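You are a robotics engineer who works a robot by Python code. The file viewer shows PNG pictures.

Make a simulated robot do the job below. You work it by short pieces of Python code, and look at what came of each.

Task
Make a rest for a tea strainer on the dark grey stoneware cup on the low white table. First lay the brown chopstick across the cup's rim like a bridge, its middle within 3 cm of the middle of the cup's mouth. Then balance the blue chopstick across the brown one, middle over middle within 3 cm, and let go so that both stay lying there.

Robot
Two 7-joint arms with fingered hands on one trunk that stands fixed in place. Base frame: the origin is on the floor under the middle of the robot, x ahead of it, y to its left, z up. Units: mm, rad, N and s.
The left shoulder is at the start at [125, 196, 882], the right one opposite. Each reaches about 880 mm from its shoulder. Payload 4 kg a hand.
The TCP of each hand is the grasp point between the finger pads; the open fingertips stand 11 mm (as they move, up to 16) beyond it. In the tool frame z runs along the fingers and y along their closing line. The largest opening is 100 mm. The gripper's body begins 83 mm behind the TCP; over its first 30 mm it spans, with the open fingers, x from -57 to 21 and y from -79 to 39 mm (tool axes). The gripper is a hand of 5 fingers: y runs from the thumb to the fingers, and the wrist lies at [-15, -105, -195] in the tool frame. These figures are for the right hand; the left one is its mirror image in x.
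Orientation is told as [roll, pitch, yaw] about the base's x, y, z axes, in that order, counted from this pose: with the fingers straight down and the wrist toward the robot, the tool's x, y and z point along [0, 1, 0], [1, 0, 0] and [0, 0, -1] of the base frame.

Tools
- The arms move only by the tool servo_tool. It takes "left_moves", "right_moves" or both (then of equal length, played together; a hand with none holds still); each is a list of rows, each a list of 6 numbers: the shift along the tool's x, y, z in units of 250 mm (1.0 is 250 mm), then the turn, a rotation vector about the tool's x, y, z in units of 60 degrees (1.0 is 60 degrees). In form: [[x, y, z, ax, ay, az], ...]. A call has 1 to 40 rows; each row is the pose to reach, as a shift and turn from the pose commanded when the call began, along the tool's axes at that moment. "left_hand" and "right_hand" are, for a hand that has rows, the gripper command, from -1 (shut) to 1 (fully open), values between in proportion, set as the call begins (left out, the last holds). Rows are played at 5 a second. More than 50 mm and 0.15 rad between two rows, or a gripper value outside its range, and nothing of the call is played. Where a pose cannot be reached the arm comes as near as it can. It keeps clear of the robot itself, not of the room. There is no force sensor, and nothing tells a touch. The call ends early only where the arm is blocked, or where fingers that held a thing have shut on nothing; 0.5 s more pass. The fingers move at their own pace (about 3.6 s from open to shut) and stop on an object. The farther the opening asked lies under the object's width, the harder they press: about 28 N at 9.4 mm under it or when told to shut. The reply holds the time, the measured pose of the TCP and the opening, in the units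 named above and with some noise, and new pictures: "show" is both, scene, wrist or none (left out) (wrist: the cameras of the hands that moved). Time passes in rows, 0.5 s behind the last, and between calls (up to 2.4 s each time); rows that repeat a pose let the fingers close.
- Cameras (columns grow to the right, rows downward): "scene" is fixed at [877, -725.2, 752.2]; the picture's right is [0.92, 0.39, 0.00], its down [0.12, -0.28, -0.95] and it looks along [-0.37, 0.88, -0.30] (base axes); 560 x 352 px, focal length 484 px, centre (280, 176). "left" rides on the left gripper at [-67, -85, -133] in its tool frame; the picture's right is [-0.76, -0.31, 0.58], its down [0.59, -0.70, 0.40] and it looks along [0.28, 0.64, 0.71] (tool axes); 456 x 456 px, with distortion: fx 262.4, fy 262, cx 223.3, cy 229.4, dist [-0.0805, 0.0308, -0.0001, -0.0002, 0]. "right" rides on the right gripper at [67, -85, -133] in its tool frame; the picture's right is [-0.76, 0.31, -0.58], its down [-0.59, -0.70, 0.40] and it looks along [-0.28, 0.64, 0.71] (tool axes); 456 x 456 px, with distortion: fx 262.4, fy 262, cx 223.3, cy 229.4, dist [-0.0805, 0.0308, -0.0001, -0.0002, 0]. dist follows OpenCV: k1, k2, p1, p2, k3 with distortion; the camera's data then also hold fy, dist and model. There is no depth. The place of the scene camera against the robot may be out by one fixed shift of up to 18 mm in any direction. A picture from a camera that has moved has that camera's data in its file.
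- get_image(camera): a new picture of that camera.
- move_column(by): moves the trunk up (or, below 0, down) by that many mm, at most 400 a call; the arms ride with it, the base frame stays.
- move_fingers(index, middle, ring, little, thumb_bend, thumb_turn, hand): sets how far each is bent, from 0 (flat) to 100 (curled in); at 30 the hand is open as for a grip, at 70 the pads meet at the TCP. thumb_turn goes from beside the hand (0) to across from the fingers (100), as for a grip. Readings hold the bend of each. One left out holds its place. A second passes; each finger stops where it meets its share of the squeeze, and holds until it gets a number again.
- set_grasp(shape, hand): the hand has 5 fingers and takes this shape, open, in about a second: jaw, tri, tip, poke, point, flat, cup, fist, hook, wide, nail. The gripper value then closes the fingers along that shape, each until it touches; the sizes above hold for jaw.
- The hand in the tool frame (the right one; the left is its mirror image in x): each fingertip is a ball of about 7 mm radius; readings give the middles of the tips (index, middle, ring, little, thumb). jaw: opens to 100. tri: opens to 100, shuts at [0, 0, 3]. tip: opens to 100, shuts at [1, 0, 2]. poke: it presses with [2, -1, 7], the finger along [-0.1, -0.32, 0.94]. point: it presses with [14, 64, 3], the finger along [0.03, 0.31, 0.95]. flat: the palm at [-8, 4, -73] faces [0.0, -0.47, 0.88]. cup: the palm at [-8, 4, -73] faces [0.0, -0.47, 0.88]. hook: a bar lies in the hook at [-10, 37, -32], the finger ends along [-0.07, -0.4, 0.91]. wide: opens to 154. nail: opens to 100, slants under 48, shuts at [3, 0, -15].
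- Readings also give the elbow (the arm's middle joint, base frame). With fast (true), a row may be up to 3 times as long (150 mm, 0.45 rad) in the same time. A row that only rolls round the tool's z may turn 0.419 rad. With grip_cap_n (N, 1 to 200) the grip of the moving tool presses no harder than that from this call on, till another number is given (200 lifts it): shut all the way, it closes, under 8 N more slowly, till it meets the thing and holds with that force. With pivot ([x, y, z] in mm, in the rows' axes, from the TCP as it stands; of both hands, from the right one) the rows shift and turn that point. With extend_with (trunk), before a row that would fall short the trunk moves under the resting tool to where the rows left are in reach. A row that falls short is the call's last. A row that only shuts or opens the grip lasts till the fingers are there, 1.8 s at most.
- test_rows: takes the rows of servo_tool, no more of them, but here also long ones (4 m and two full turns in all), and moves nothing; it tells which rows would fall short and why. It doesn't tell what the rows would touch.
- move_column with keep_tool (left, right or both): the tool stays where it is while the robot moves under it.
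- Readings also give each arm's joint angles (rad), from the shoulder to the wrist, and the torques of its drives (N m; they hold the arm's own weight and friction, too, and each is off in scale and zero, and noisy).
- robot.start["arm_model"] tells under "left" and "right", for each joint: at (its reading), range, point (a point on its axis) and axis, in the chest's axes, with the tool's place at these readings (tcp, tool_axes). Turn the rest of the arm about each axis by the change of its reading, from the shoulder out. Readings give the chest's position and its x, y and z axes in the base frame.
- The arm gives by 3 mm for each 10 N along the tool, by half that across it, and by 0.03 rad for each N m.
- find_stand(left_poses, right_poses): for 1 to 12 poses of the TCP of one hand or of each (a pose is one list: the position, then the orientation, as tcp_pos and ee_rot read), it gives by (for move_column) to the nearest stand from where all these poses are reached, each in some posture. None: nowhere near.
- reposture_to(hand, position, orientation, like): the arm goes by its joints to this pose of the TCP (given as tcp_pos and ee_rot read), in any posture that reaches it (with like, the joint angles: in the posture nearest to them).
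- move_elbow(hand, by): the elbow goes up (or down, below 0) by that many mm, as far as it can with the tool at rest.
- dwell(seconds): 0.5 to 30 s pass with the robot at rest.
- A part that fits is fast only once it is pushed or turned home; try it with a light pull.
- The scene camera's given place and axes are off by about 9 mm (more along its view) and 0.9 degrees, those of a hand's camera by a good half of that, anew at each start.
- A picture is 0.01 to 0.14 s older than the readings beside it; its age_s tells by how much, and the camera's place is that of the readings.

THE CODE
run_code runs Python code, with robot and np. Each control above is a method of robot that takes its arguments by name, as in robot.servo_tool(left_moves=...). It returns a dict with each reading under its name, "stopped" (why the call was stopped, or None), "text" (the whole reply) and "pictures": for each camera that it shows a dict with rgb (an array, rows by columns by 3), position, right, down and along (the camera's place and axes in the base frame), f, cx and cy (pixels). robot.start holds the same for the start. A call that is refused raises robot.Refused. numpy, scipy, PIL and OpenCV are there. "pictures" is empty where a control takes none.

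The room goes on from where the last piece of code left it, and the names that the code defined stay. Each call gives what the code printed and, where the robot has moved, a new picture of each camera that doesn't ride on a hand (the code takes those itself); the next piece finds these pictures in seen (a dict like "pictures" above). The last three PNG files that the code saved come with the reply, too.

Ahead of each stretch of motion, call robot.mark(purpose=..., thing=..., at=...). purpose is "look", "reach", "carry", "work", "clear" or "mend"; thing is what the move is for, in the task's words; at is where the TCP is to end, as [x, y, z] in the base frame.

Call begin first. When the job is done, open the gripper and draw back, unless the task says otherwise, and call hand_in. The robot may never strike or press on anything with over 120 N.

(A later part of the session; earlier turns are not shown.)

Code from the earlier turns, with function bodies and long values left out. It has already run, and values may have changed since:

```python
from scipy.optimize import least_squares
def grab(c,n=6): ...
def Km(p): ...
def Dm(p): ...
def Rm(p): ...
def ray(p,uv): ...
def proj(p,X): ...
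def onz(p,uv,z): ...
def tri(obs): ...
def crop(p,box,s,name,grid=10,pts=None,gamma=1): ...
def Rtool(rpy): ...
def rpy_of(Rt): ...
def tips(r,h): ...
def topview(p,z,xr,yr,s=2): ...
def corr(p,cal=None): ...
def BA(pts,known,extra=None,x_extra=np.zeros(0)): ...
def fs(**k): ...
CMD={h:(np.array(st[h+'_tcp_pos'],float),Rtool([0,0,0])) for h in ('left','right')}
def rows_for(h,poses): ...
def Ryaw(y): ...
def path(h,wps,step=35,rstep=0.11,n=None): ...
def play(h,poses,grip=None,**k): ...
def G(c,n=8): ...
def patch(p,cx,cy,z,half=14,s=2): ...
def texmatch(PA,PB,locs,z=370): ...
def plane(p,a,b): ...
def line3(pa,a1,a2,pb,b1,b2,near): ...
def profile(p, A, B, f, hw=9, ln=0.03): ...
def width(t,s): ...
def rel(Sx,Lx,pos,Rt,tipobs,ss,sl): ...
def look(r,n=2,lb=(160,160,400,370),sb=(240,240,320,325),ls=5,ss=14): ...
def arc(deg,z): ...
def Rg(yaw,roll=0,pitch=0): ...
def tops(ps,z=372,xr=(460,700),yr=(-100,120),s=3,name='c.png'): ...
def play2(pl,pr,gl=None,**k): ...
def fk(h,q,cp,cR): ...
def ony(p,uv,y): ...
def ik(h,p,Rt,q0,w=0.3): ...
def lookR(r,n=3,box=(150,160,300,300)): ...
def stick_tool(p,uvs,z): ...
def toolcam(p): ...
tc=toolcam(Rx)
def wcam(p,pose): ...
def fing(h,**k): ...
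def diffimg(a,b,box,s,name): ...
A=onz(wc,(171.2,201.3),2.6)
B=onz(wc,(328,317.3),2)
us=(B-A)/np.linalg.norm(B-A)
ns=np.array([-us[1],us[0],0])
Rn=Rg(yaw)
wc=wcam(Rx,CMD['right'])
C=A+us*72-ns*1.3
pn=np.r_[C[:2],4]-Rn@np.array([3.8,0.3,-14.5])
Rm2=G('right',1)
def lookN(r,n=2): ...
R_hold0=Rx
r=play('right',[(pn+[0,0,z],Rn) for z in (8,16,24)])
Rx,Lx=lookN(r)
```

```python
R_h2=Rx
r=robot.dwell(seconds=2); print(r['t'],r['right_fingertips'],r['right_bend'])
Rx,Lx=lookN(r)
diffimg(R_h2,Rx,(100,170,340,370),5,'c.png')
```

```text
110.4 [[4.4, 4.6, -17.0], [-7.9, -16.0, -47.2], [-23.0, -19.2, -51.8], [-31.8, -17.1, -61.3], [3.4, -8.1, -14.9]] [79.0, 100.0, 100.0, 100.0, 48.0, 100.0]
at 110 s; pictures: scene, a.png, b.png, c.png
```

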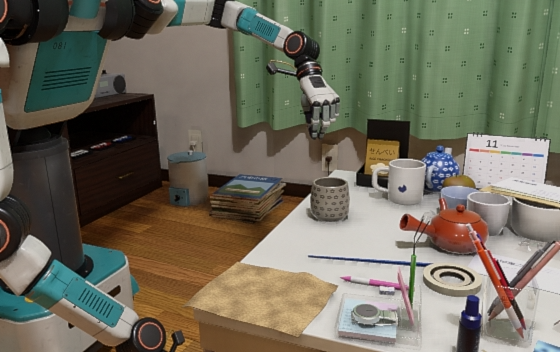

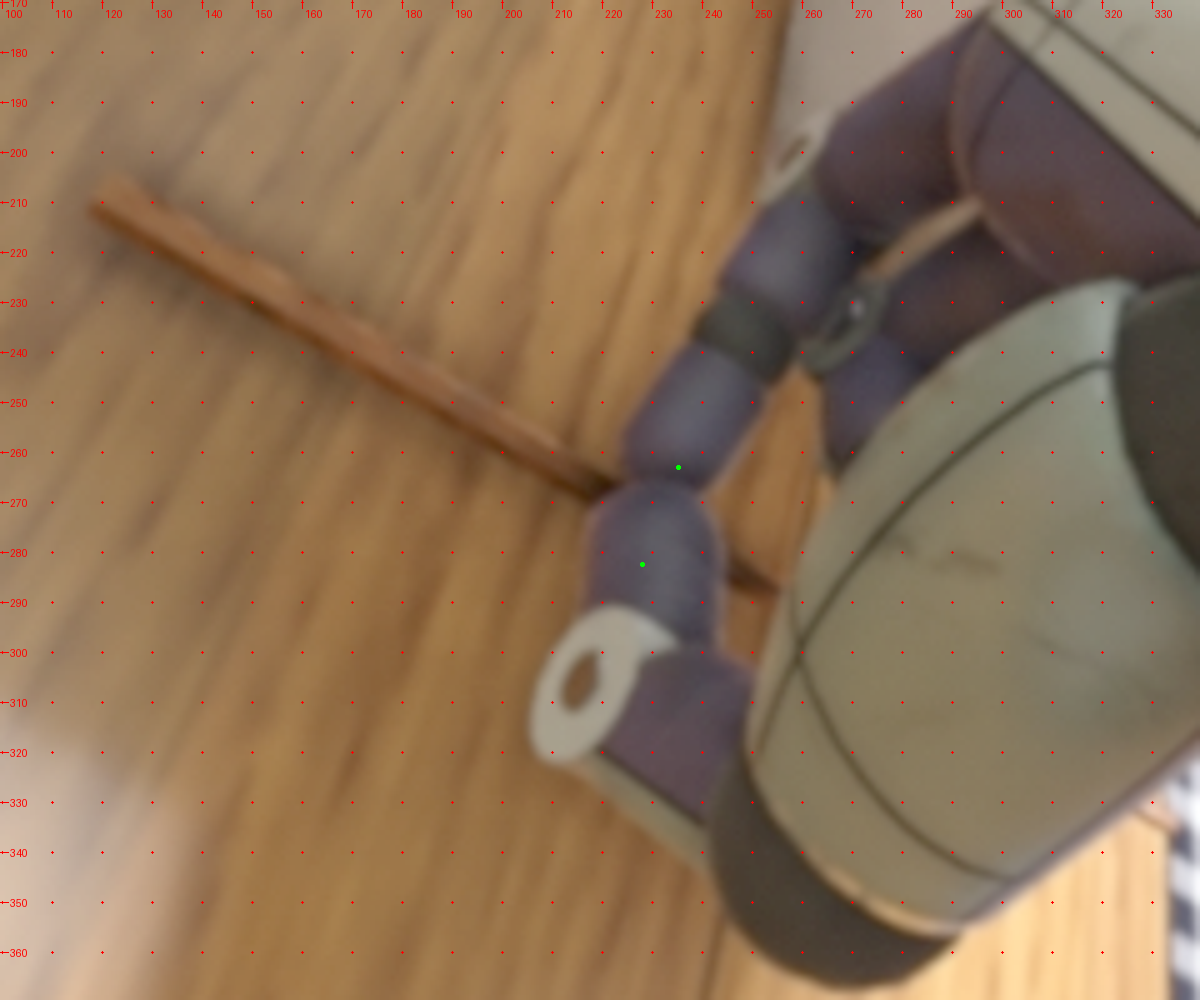

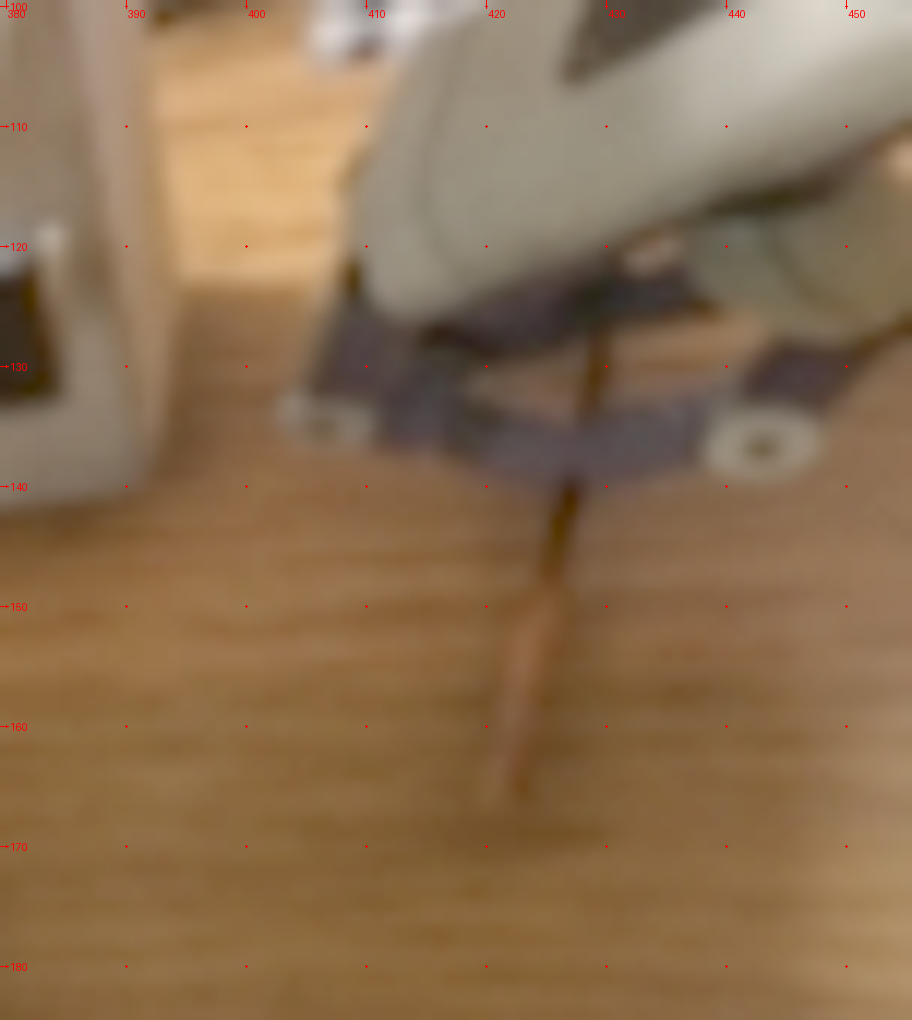

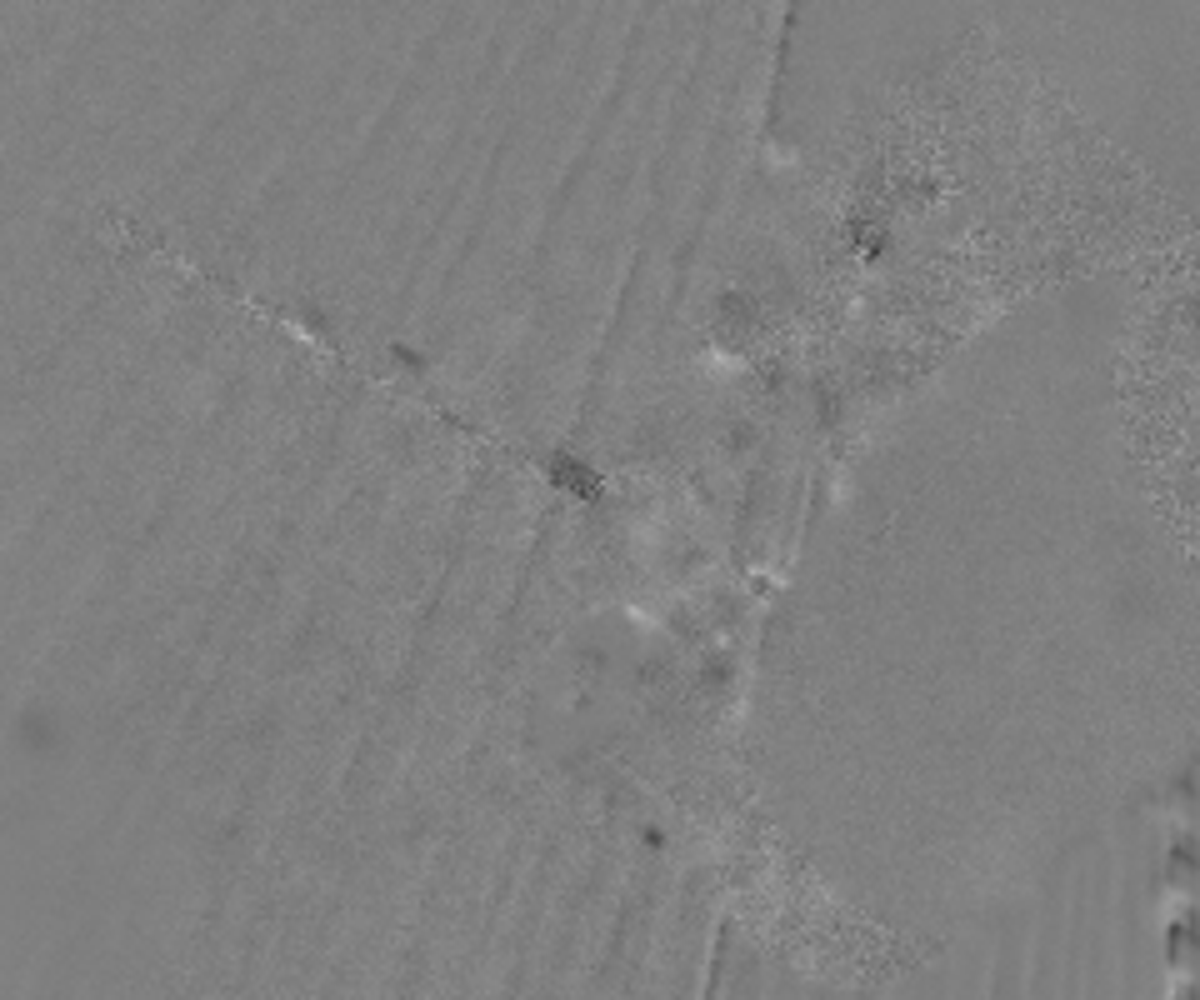

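```python
print(r['right_tcp_pos'],r['right_ee_rot'],CMD['right'][0])
Pm=np.array([455.6,-118.5,14.5])
wc=wcam(Rx,(Pm,Rn)); lc=corr(Lx)
off=np.array([420,169])-proj(lc,[A])[0]; print(off)
A1,e=tri([(wc,(120.3,207.8)),(lc,np.array([421.7,165.7])-off)]); print(A1,e)
dd=ray(wc,(335,335)); dd/=np.linalg.norm(dd)
ts=np.arange(120,350,.2); Pp=wc['position']+ts[:,None]*dd; e=np.linalg.norm(Pp-A1,axis=1)-168
for i in np.where(np.diff(np.sign(e))!=0)[0]: print(Pp[i],Rn.T@(Pp[i]-Pm))
print(Rn.T@(A1-Pm))
for yw in (0,20,40,60):
    wp=[(np.array([430,-115,90.]),Rn),(np.array([400,-100,280.]),Rg(yw*.2)),(np.array([410,-60,450.]),Rg(yw*.5)),(np.array([520,90,490.]),Rg(yw*.85)),(np.array([605,196,465.]),Rg(yw))]
    ps=path('right',wp,step=30)
    print(yw,len(ps),robot.test_rows(right_moves=rows_for('right',ps))['text'])
```

```text
[455.3, -117.8, 15.4] [-0.002, -0.001, -0.14] [ 454.88058491 -118.96583163   13.5       ]
[0.12234225 1.9450582 ]
[463.71669518 -43.41412199  17.327681  ] [array([-0.8,  0.4]), array([-0.2, -0.1])]
[ 448.87547621 -209.9640548    32.19070298] [-91.5076525    6.10262845 -17.69070298]
[75.48391493 -2.43893489 -2.827681  ]
0 33 right hand would fall short: row 17, 18, 19, 20 (row 17: joint 4, 5 at its end (1 is at the shoulder); short by 21.0 mm and 0.0 rad; another posture of the arm reaches the last pose; with extend_with the robot looks for a place from which the rows are in reach)
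right fingertips at the last pose, as now bent (base frame): [[610.0, 201.0, 482.0], [589.0, 188.0, 512.0], [586.0, 173.0, 517.0], [588.0, 164.0, 526.0], [597.0, 199.0, 480.0]]
20 33 right hand would fall short: row 14, 15, 16, 17, 18, 19, 20, 21, 33 (row 14: joint 5 at its end (1 is at the shoulder); short by 7.0 mm and 0.0 rad; another posture of the arm reaches the last pose; with extend_with the robot looks for a place from which the rows are in reach)
right fingertips at the last pose, as now bent (base frame): [[608.0, 202.0, 482.0], [593.0, 183.0, 512.0], [595.0, 168.0, 517.0], [600.0, 160.0, 526.0], [596.0, 196.0, 480.0]]
40 33 right hand would fall short: row 13, 14, 15, 16, 17, 18, 19, 20, 21, 22, 23, 24, 25, 26, 27, 28, 29, 30, 31, 32, 33 (row 13: joint 5 at its end (1 is at the shoulder); short by 12.0 mm and 0.017 rad; another posture of the arm reaches the last pose; with extend_with the robot looks for a place from which the rows are in reach)
right fingertips at the last pose, as now bent (base frame): [[606.0, 203.0, 482.0], [598.0, 180.0, 512.0], [605.0, 166.0, 517.0], [613.0, 161.0, 526.0], [597.0, 193.0, 480.0]]
60 33 right hand would fall short: row 13, 14, 15, 16, 17, 18, 19, 20, 21, 22, 23, 24, 25, 26, 27, 28, 29, 30, 31, 32, 33 (row 13: joint 5 at its end (1 is at the shoulder); short by 21.0 mm and 0.035 rad; another posture of the arm reaches the last pose; with extend_with the robot looks for a place from which the rows are in reach)
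right fingertips at the last pose, as now bent (base frame): [[603.0, 203.0, 482.0], [604.0, 178.0, 512.0], [615.0, 168.0, 517.0], [624.0, 165.0, 526.0], [598.0, 191.0, 480.0]]
at 110 s; pictures: scene
```

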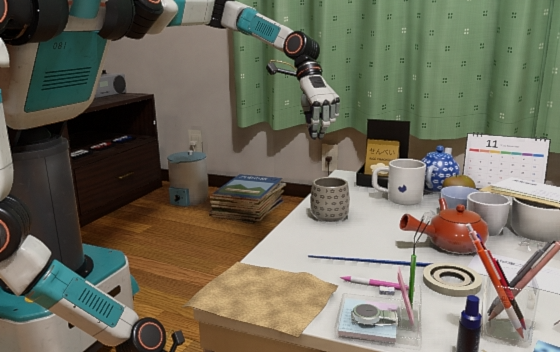

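```python
for yw,ym in ((0,-8),(-8,-8),(-8,-25),(-20,-25),(10,-20)):
    wp=[(np.array([438,-108,80.]),Rn),(np.array([420,-10,260.]),Rg(ym)),(np.array([435,100,450.]),Rg(ym)),(np.array([530,165,490.]),Rg((yw+ym)/2,2)),(np.array([605,205,465.]),Rg(yw,5))]
    ps=path('right',wp,step=30)
    print(yw,ym,len(ps),robot.test_rows(right_moves=rows_for('right',ps))['text'].split('\n')[0])
cp=np.array(r['chest position']); cR=np.array(r['chest axes']).T
print(fk('right',r['right_joint angles'],cp,cR)[0])
Sx=G('scene',2)
crop(Lx,(0,0,456,456),2,'b.png',grid=50,gamma=.6)
```

```text
0 -8 30 every row is in reach
-8 -8 30 every row is in reach
-8 -25 30 every row is in reach
-20 -25 30 right hand would fall short: row 22, 23, 24, 25 (row 22: the arm would meet the robot's body; short by 30.0 mm and 0.017 rad; another posture of the arm reaches the last pose; with extend_with the robot looks for a place from which the rows are in reach)
10 -20 30 every row is in reach
[ 454.74317339 -118.81092038   14.1675162 ]
at 110 s; pictures: scene, b.png
```

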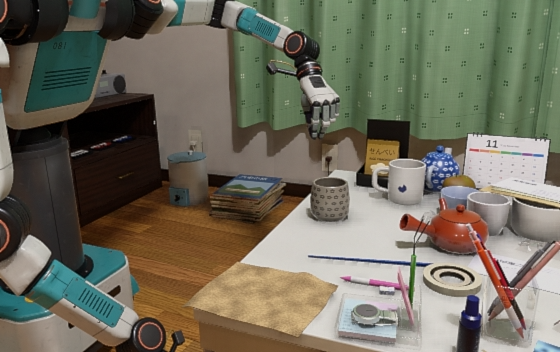

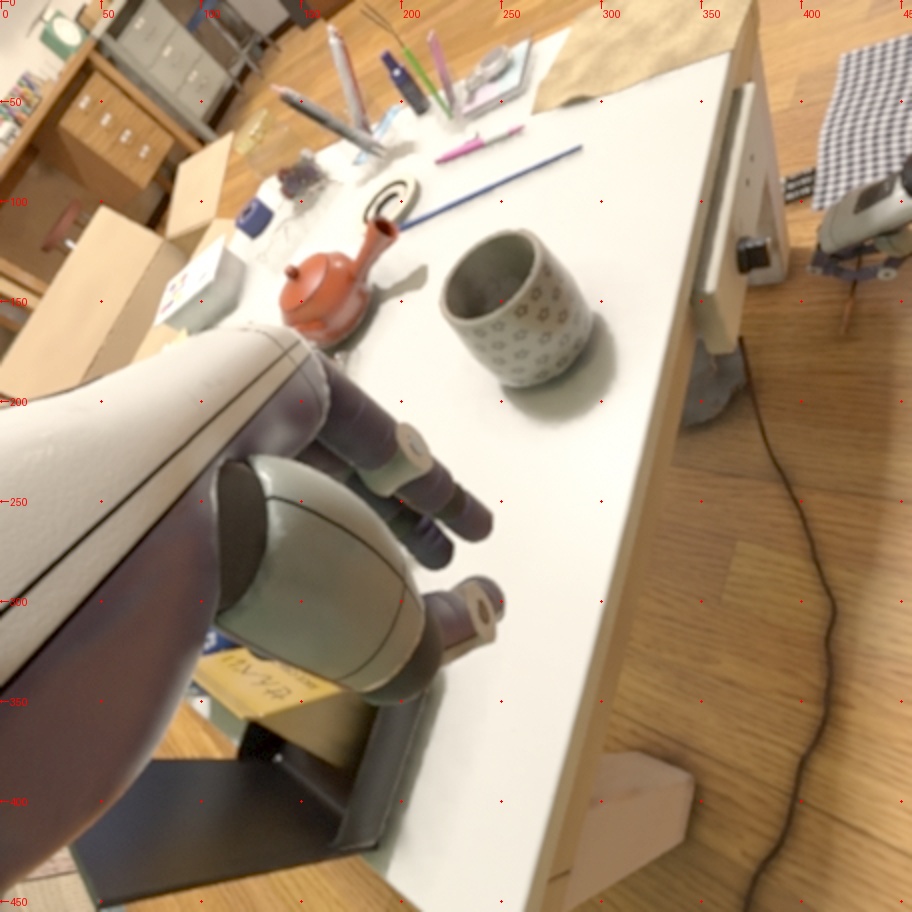

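```python
Rc_=Rg(5,5,8); CUP=np.array([609,196,443.])
midb=np.array([-7,1.3,-10.0])
pc1=CUP+[0,0,27]-Rc_@midb; print(pc1)
wp=[(np.array([438,-108,75.]),Rn),(np.array([410,-10,260.]),Rg(-10,1,1)),(np.array([435,100,445.]),Rg(-10,3,4)),(np.array([530,165,485.]),Rg(-2,4,7)),(pc1,Rc_)]
ps=path('right',wp,step=24); print(len(ps))
t=robot.test_rows(right_moves=rows_for('right',ps))['text']; print(t)
if t.startswith('every'):
    robot.mark(purpose="carry",thing="brown chopstick",at=[float(v) for v in pc1])
    R_h3=Rx
    r=play('right',ps)
    Rx=G('right',2);Lx=G('left',2);Sx=G('scene',2)
    crop(Rx,(60,140,380,420),4,'a.png',grid=10,gamma=.7)
    crop(Lx,(170,60,330,220),7,'b.png',grid=10,gamma=.7)
    crop(Sx,(280,130,380,230),10,'c.png',grid=10,gamma=.7)
```

```text
[605.7372462  203.58943267 460.92007988]
37
right hand would fall short: row 35, 36, 37 (row 35: the arm would meet the robot's body; short by 11.0 mm and 0.017 rad; another posture of the arm reaches the last pose; with extend_with the robot looks for a place from which the rows are in reach)
right fingertips at the last pose, as now bent (base frame): [[613.0, 208.0, 478.0], [597.0, 191.0, 509.0], [596.0, 175.0, 513.0], [600.0, 166.0, 521.0], [600.0, 205.0, 478.0]]
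at 110 s; pictures: scene
```

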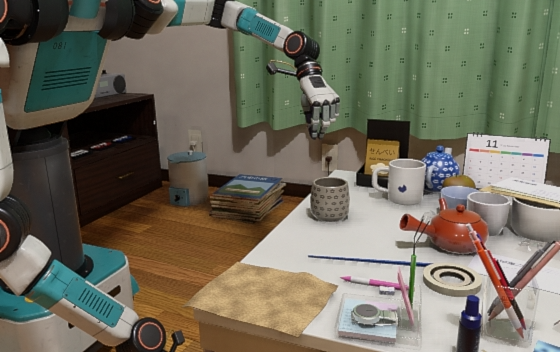

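```python
def carry_path(yw,pt,ro=5):
    Rc_=Rg(yw,ro,pt); pc1=CUP+[0,0,27]-Rc_@midb
    wp=[(np.array([438,-108,75.]),Rn),(np.array([410,-10,260.]),Rg(-10,1,0)),(np.array([435,100,445.]),Rg(-10,3,pt*.4)),(np.array([530,165,480.]),Rg(-10+(yw+10)*.55,4,pt*.8)),(pc1,Rc_)]
    return path('right',wp,step=24),pc1,Rc_
for yw in (-8,0,8,15):
    for pt in (0,4,8):
        ps,pc1,Rc_=carry_path(yw,pt)
        ex=[(pc1-[0,0,28],Rc_),(pc1+[0,0,20],Rc_)]
        print(yw,pt,len(ps),robot.test_rows(right_moves=rows_for('right',(ps+ex)[-40:]))['text'].split('\n')[0][:150])
```

```text
-8 0 37 every row is in reach
-8 4 37 every row is in reach
-8 8 37 right hand would fall short: row 39 (row 39: joint 2, 5 at its end (1 is at the shoulder); short by 13.0 mm and 0.0 rad; another posture of the arm re
0 0 37 every row is in reach
0 4 37 every row is in reach
0 8 37 right hand would fall short: row 36, 37, 38, 39 (row 36: the arm would meet the robot's body; short by 8.0 mm and 0.0 rad; another posture of the arm 
8 0 37 every row is in reach
8 4 37 right hand would fall short: row 37, 39 (row 37: the arm would meet the robot's body; short by 11.0 mm and 0.017 rad; another posture of the arm reach
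8 8 37 right hand would fall short: row 35, 36, 37, 38, 39 (row 35: the arm would meet the robot's body; short by 15.0 mm and 0.017 rad; another posture of t
15 0 37 right hand would fall short: row 37, 38, 39 (row 37: the arm would meet the robot's body; short by 11.0 mm and 0.017 rad; another posture of the arm r
15 4 37 right hand would fall short: row 35, 36, 37, 38, 39 (row 35: the arm would meet the robot's body; short by 9.0 mm and 0.017 rad; another posture of th
15 8 37 right hand would fall short: row 34, 35, 36, 37, 38, 39 (row 34: the arm would meet the robot's body; short by 15.0 mm and 0.035 rad; another posture
at 110 s; pictures: scene
```

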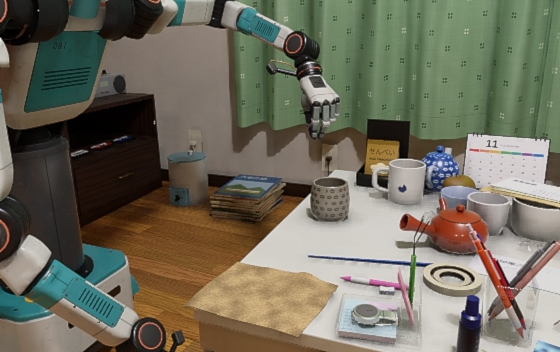

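```python
ps,pc1,Rc_=carry_path(-3,2.5)
t=robot.test_rows(right_moves=rows_for('right',ps+[(pc1-[0,0,30],Rc_)]))['text']; print(t)
def lookC(n=2):
    Rx=G('right',n);Lx=G('left',n);Sx=G('scene',n)
    crop(Rx,(60,140,380,420),4,'a.png',grid=10,gamma=.7)
    crop(Lx,(170,60,330,220),7,'b.png',grid=10,gamma=.7)
    crop(Sx,(280,130,380,230),10,'c.png',grid=10,gamma=.7)
    return Rx,Lx,Sx
if t.startswith('every'):
    robot.mark(purpose="carry",thing="brown chopstick",at=[float(v) for v in pc1])
    R_h3=Rx; L_pre=Lx; S_pre=Sx
    r=play('right',ps)
    Rx,Lx,Sx=lookC()
```

```text
every row is in reach
right fingertips at the last pose, as now bent (base frame): [[614.0, 207.0, 448.0], [593.0, 193.0, 478.0], [590.0, 177.0, 482.0], [591.0, 168.0, 490.0], [601.0, 206.0, 447.0]]
t 118.2 stopped None pos [607.7, 203.8, 461.0] rot [0.083, 0.047, -0.052] gap 0.1 
 tips [[5.6, 6.2, -15.9], [-7.9, -16.0, -47.2], [-23.0, -19.2, -51.8], [-31.8, -17.1, -61.3], [3.1, -7.2, -15.9]] bend [78.0, 100.0, 100.0, 100.0, 96.0, 100.0] 
 q [1.014, -0.36, -0.81, 1.477, 2.859, 1.653, -2.251] tau [12.08, -10.06, 1.14, 7.08, -0.68, -0.47, -0.04] elbow [331.0, -52.8, 532.1] chest [142.6, 0.7, 804.8]
at 118 s; pictures: scene, a.png, b.png, c.png
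```

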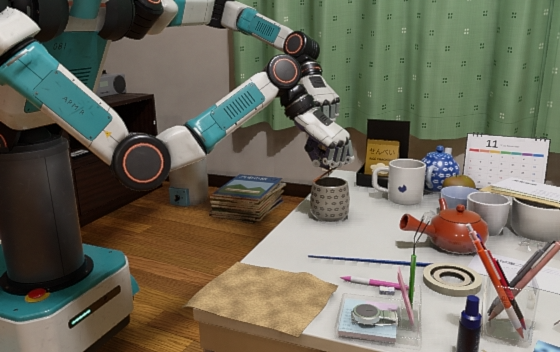

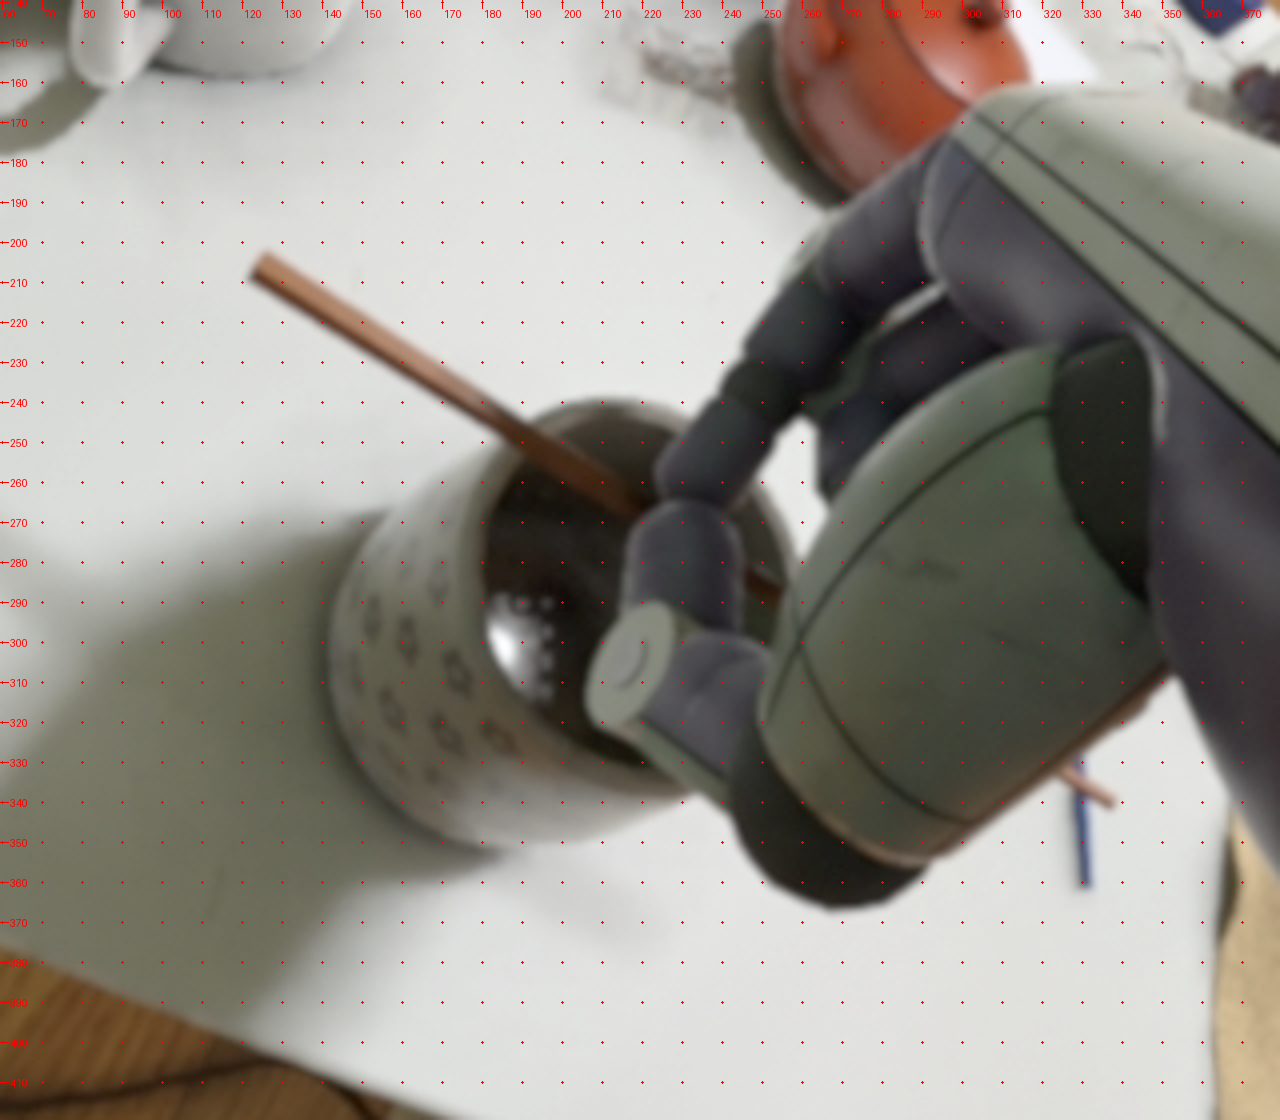

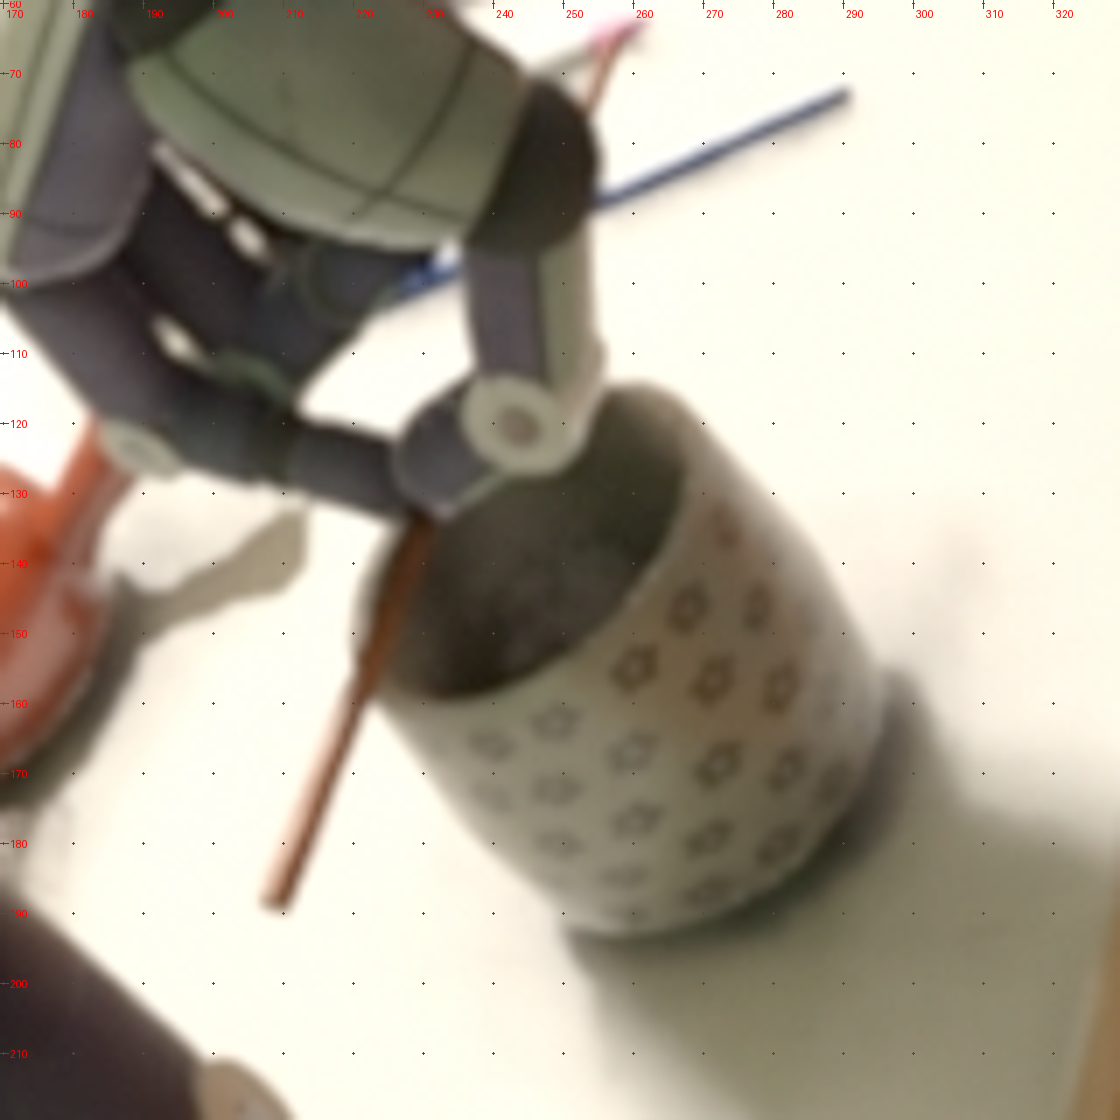

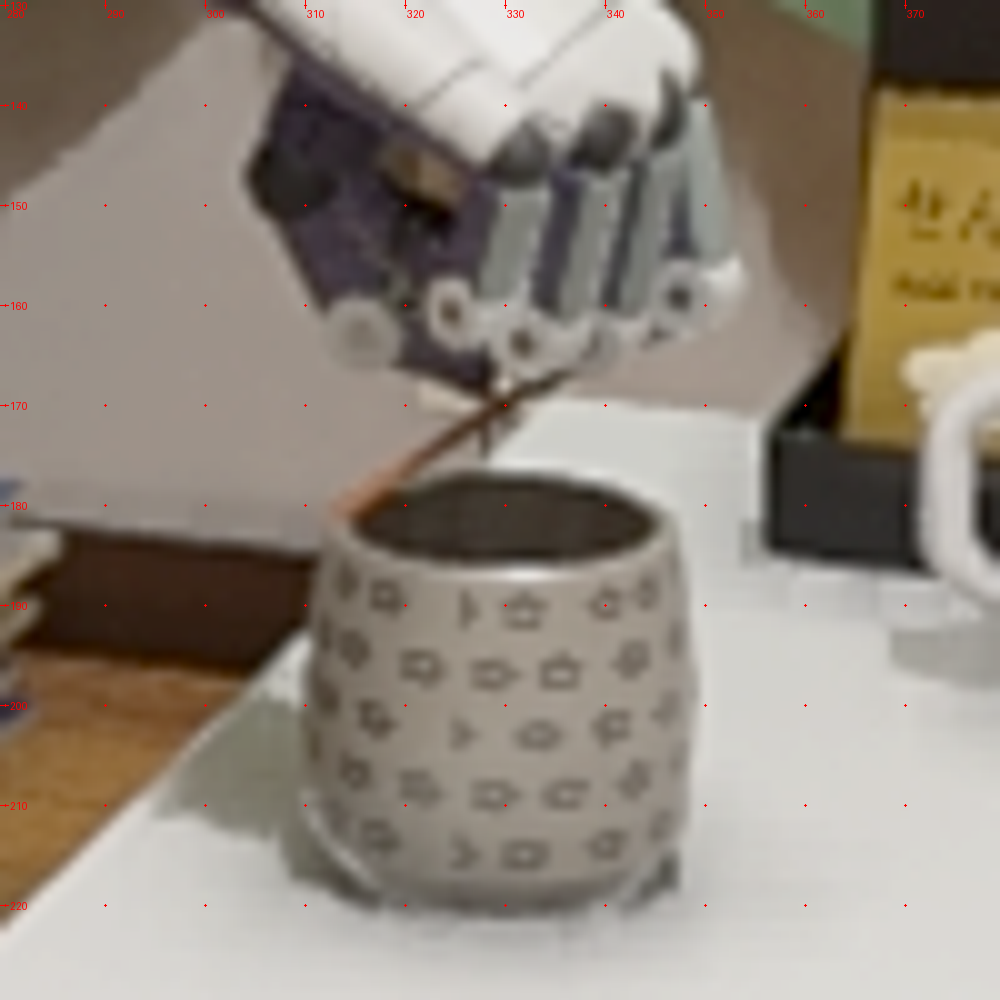

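```python
rc,lc,sc=corr(Rx),corr(Lx),corr(Sx)
A1,e=tri([(rc,(124.2,206.2)),(lc,(209,188.3))]); print(A1,e)
B1,e=tri([(rc,(337.3,340.1)),(lc,(256.5,64)),(sc,(313,181.3))]); print(B1,e,np.linalg.norm(A1-B1))
B1,e=tri([(rc,(337.3,340.1)),(lc,(256.5,64))]); print(B1,e,np.linalg.norm(A1-B1))
def rimres(x,obs,rho=2.2):
    th=np.linspace(0,2*np.pi,1441); Cc=np.c_[x[0]+x[3]*np.cos(th),x[1]+x[3]*np.sin(th),np.full_like(th,x[2])]
    out=[]
    for p,uv in obs:
        dd=ray(p,uv); dd=dd/np.linalg.norm(dd); v=Cc-p['position']; w=(v@dd)[:,None]*dd-v
        i=np.linalg.norm(w,axis=1).argmin(); out.append(np.linalg.norm(w[i])*np.sign(w[i][2])-rho)
    return np.array(out)
oR=[(rc,uv) for uv in [(180,270),(180.3,285),(191,313),(202,323.5),(215,330.5),(210,238.5),(225,241.5),(252,264),(258,279)]]
oL=[(lc,uv) for uv in [(232,160),(245,156.7),(255,149.5),(264,138),(267.5,128),(220.5,146),(224.5,136.5),(258,114.3)]]
oS=[(sc,uv) for uv in [(330,176.6),(338,177.5),(322,177.3),(330,185.6),(320,184.6),(340,184.5)]]
for o in (oR+oL,oR+oL+oS):
    s=least_squares(rimres,[609,196,441,35],args=(o,),diff_step=1e-4); print(s.x.round(1),s.fun.round(1))
print(tips(r,'right').round(1))
print(tri([(rc,(330.8,361)),(lc,(290.5,73)),(sc,(308,256))]))
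```

```text
[616.51228606 279.16314848 461.82459891] [array([0. , 0.4]), array([-0.2,  0. ])]
[604.78676751 108.89369462 471.38275281] [array([-1.5, -0.1]), array([ 1. , -1.4]), array([ 0.8, -0.2])] 170.94014452223146
[605.81745591 108.59224898 471.11393617] [array([-1.5, -1.4]), array([ 0.4, -1.1])] 171.15812260949193
[615.4 194.8 438.   34.2] [-0.4  0.6  0.2 -0.1 -1.1  0.4  0.   0.4  0.1 -0.2  0.1  0.4  0.5  0.  -0.4 -0.7 -0.5]
[612.5 197.6 442.2  33.2] [ 0.5  1.6  1.   0.5 -0.8  0.5  0.6  1.5  1.2 -1.3 -1.2 -0.9 -0.8 -1.1 -0.8 -1.4 -0.9 -0.5 -1.1 -0.4  1.5  0.6  2.2]
[[614.9 207.7 477. ]
 [593.3 192.7 508.1]
 [589.5 177.5 511.6]
 [591.5 167.8 520.2]
 [601.4 205.9 477.4]]
(array([631.4906872 ,   1.10773789, 371.05253907]), [array([-1.5, -0. ]), array([ 0.5, -1.5]), array([ 0.8, -0. ])])
at 118 s; pictures: none, as the robot has not moved
```

```python
Rc2=Rg(-3,7.5,1.5)
pin=np.array([4.3,-0.5,-9.])
pc2=pc1+Rc_@pin+[4,0,-20]-Rc2@pin
ps=path('right',[(pc2,Rc2)],n=5)
t=robot.test_rows(right_moves=rows_for('right',ps+[(pc2-[0,0,6],Rc2)]))['text']; print(t)
if t.startswith('every'):
    robot.mark(purpose="carry",thing="brown chopstick",at=[float(v) for v in pc2])
    R_h4,L_h4,S_h4=Rx,Lx,Sx
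    r=play('right',ps)
    Rx,Lx,Sx=lookC()
```

```text
every row is in reach
right fingertips at the last pose, as now bent (base frame): [[619.0, 207.0, 451.0], [596.0, 191.0, 481.0], [593.0, 176.0, 484.0], [594.0, 166.0, 492.0], [605.0, 206.0, 451.0]]
t 119.5 stopped None pos [611.5, 204.6, 440.0] rot [0.126, 0.029, -0.052] gap 0.1 
 tips [[4.8, 7.0, -15.3], [-7.9, -16.0, -47.2], [-23.0, -19.2, -51.8], [-31.8, -17.1, -61.3], [2.1, -7.4, -16.2]] bend [78.0, 100.0, 100.0, 100.0, 97.0, 100.0] 
 q [0.976, -0.33, -0.808, 1.47, 2.861, 1.56, -2.227] tau [12.28, -9.93, 1.44, 7.26, -0.59, -0.51, -0.07] elbow [327.0, -65.3, 522.9] chest [142.7, 0.7, 804.7]
at 120 s; pictures: scene, a.png, b.png, c.png
```

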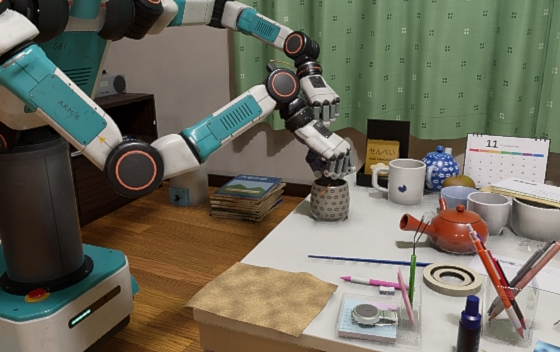

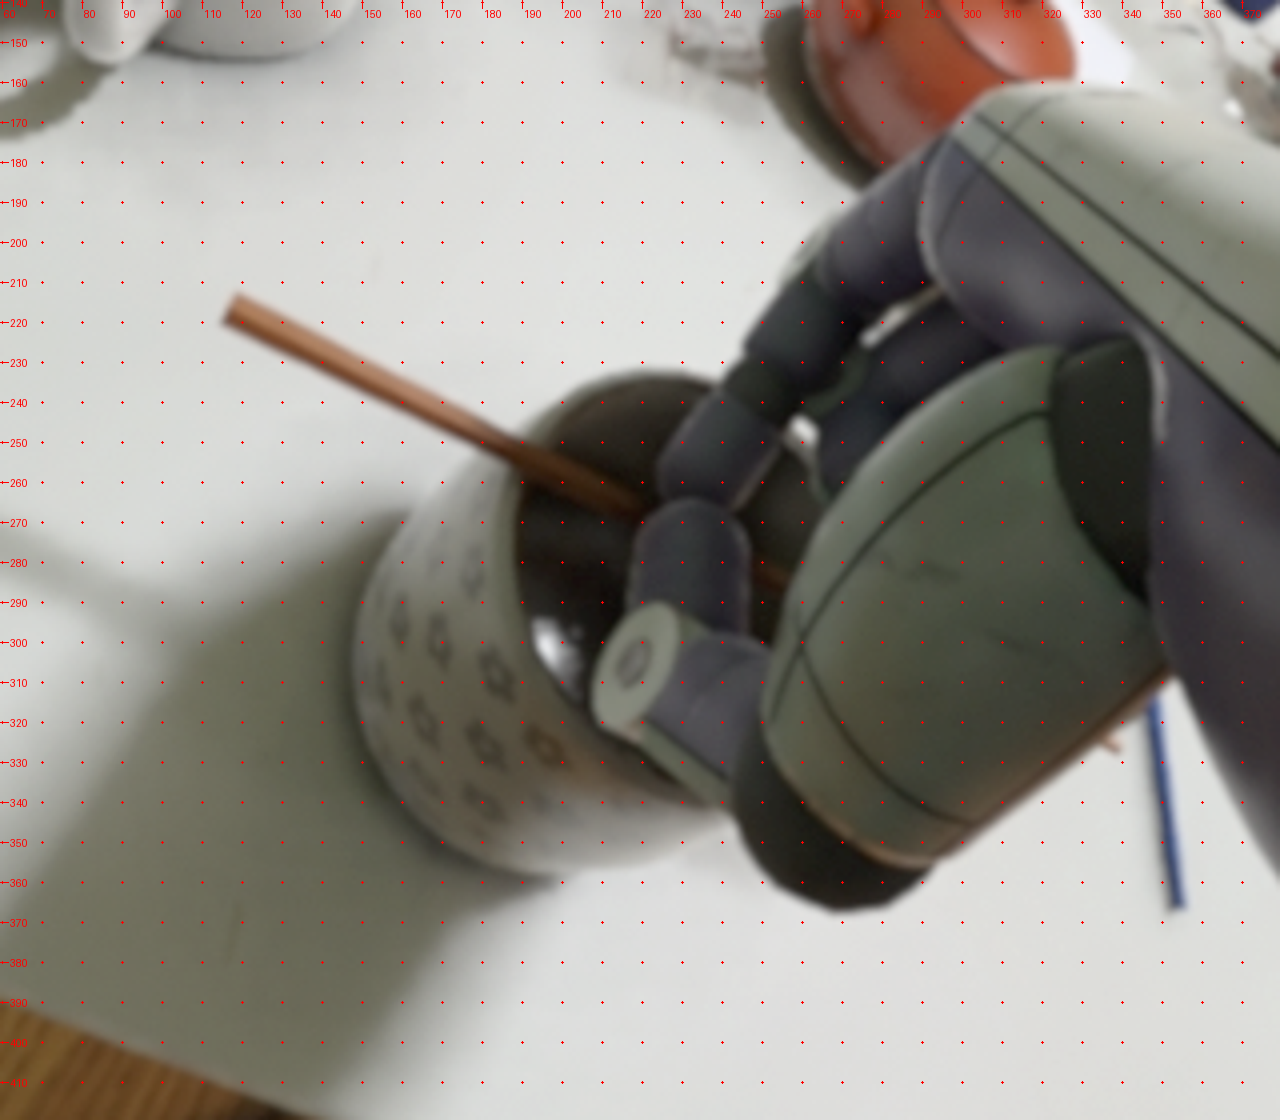

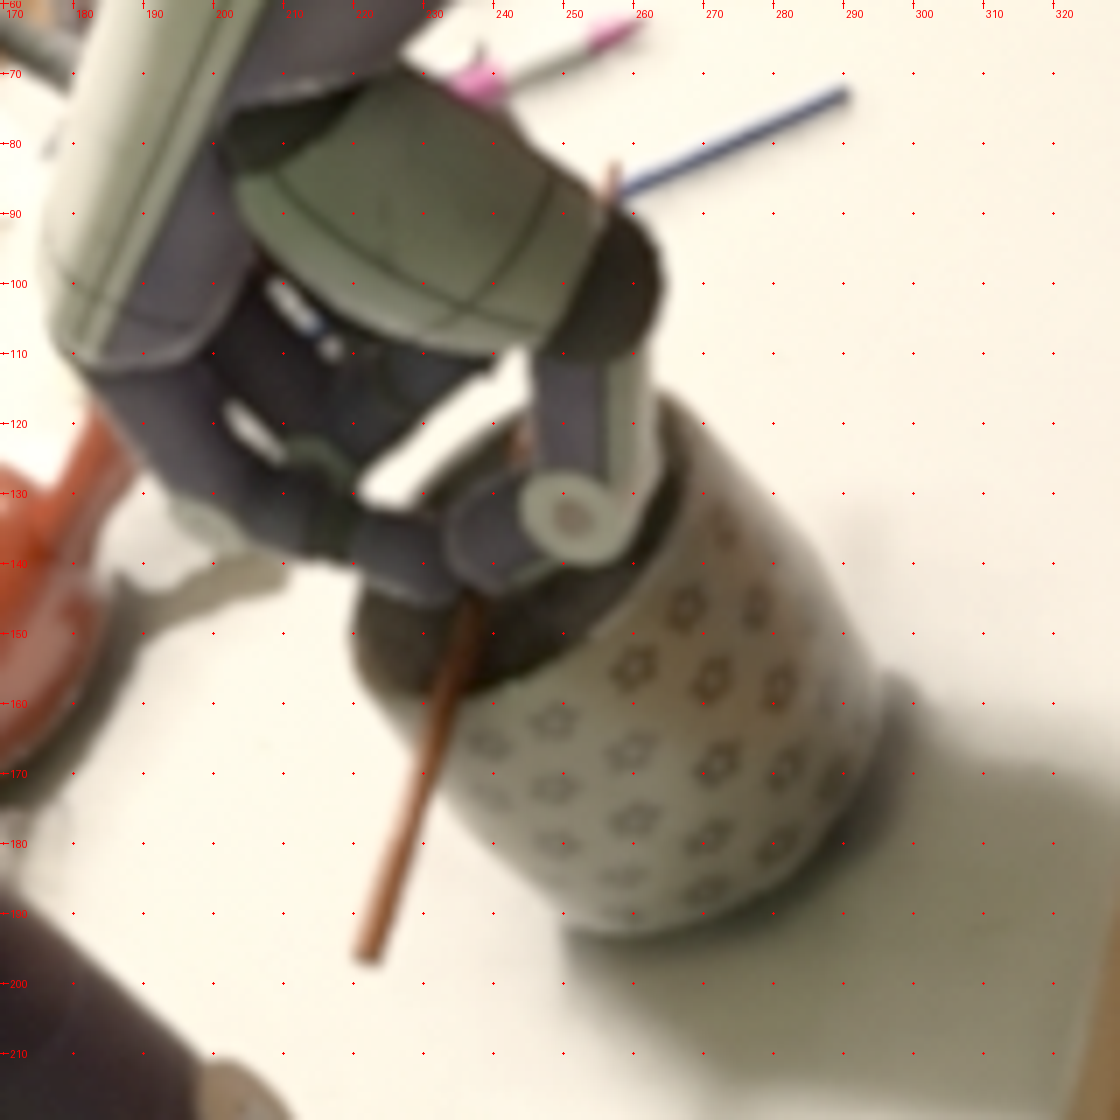

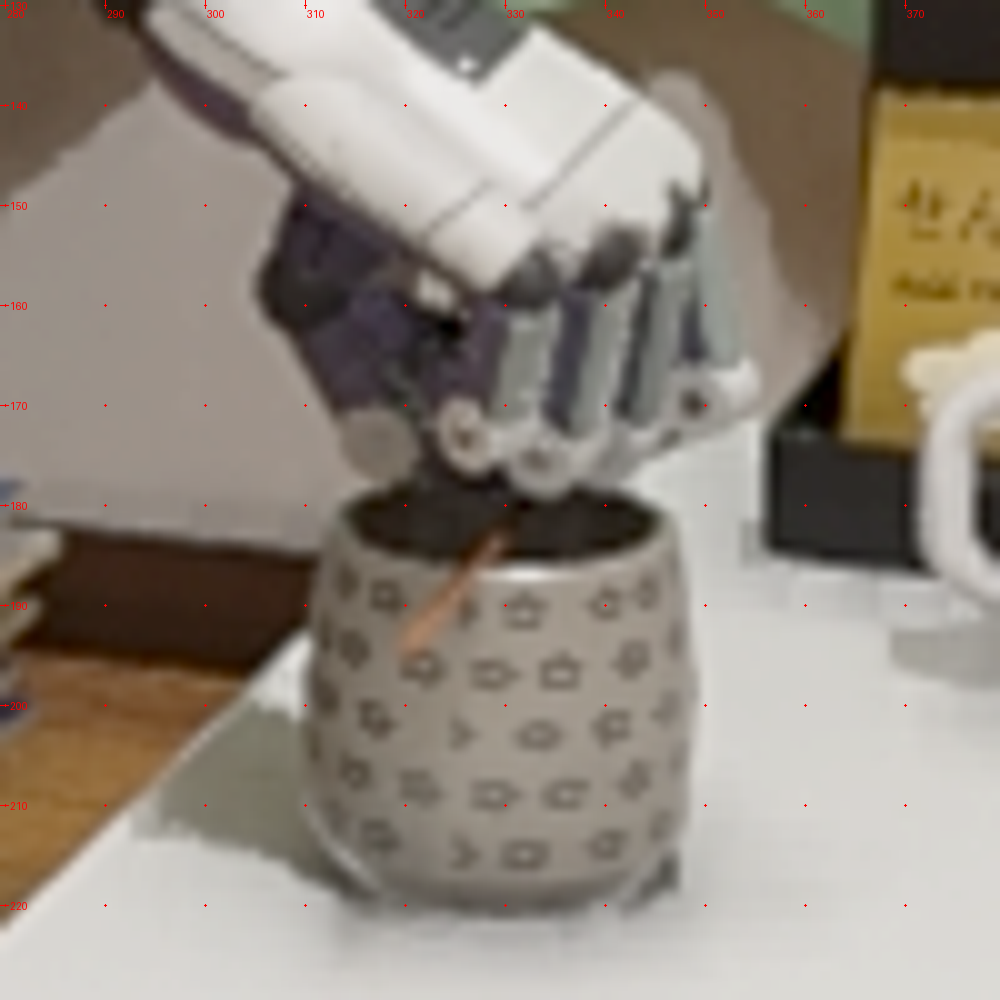

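```python
rc,lc,sc=corr(Rx),corr(Lx),corr(Sx)
A1,e=tri([(rc,(117.2,217)),(lc,(222.3,196))]); print(A1,e)
B1,e=tri([(rc,(339.3,326.8)),(lc,(257.5,83))]); print(B1,e,np.linalg.norm(A1-B1))
print(tri([(rc,(339.3,326.8)),(lc,(257.5,83)),(sc,(320,194))]))
oR=[(rc,uv) for uv in [(188,270),(188.5,283),(193,298),(202,313),(210,321),(223,232),(210,234),(198,241),(262,255)]]
oL=[(lc,uv) for _,uv in oL]
for o in (oR+oL,oR+oL+oS):
    s=least_squares(rimres,[609,196,441,35],args=(o,),diff_step=1e-4); print(s.x.round(1),s.fun.round(1))
print(tips(r,'right').round(1))
```

```text
[613.96314329 277.25484047 441.06223005] [array([-0. ,  0.2]), array([-0.1,  0. ])]
[623.81913689 102.1721057  440.96851173] [array([-1.3, -1.2]), array([ 0.4, -0.9])] 175.35995383451856
(array([618.202448  , 109.64291574, 447.03799845]), [array([-2.2,  0.7]), array([ 0.2, -1.5]), array([ 0.6, -0.1])])
[616.  194.6 437.1  33.8] [-0.4 -0.   0.2  0.2  0.2  0.5  0.1 -0.4 -0.5 -0.3  0.1  0.3  0.3 -0.5  0.  -0.3  0.3]
[612.2 198.  442.   32.2] [ 0.7  1.1  1.3  1.1  0.9  0.9  0.2 -0.9  0.8 -1.8 -1.5 -1.2 -1.2 -1.8 -0.1 -0.6  0.1 -0.1 -0.7 -0.1  1.3  0.3  1.8]
[[619.1 207.  455.6]
 [596.1 191.6 486.3]
 [592.2 176.2 489. ]
 [594.  166.2 497.3]
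 [604.6 205.  456.5]]
at 120 s; pictures: none, as the robot has not moved
```

```python
pc3=pc2+[-0.7,0,-1.8]
robot.mark(purpose="carry",thing="brown chopstick",at=[float(v) for v in pc3])
r=play('right',[(pc3,Rc2)])
R_h5=G('right',1)
robot.mark(purpose="clear",thing="brown chopstick",at=[float(v) for v in pc3])
r=play('right',[(pc3,Rc2)],grip=-0.72)
Rx,Lx,Sx=lookC()
```

```text
t 120.2 stopped None pos [610.8, 203.7, 439.2] rot [0.126, 0.028, -0.052] gap 0.1 
 tips [[4.8, 7.0, -15.3], [-7.9, -16.0, -47.2], [-23.0, -19.2, -51.8], [-31.8, -17.1, -61.3], [2.1, -7.4, -16.2]] bend [78.0, 100.0, 100.0, 100.0, 97.0, 100.0] 
 q [0.972, -0.33, -0.812, 1.47, 2.859, 1.559, -2.225] tau [12.37, -10.33, 1.86, 6.4, -0.42, -0.38, -0.07] elbow [325.2, -63.3, 521.5] chest [142.6, 0.7, 804.8]
t 121.7 stopped None pos [611.1, 203.7, 438.7] rot [0.126, 0.029, -0.052] gap 13.6 
 tips [[3.0, 15.0, -14.5], [-8.3, -13.0, -36.0], [-23.6, -17.6, -44.1], [-33.1, -16.8, -51.7], [3.0, -15.4, -15.9]] bend [74.0, 93.0, 95.0, 98.0, 48.0, 100.0] 
 q [0.974, -0.33, -0.81, 1.468, 2.859, 1.557, -2.225] tau [12.78, -9.94, 1.62, 7.29, -0.56, -0.49, -0.05] elbow [325.2, -63.3, 521.5] chest [142.7, 0.7, 804.7]
at 122 s; pictures: scene, a.png, b.png, c.png
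```

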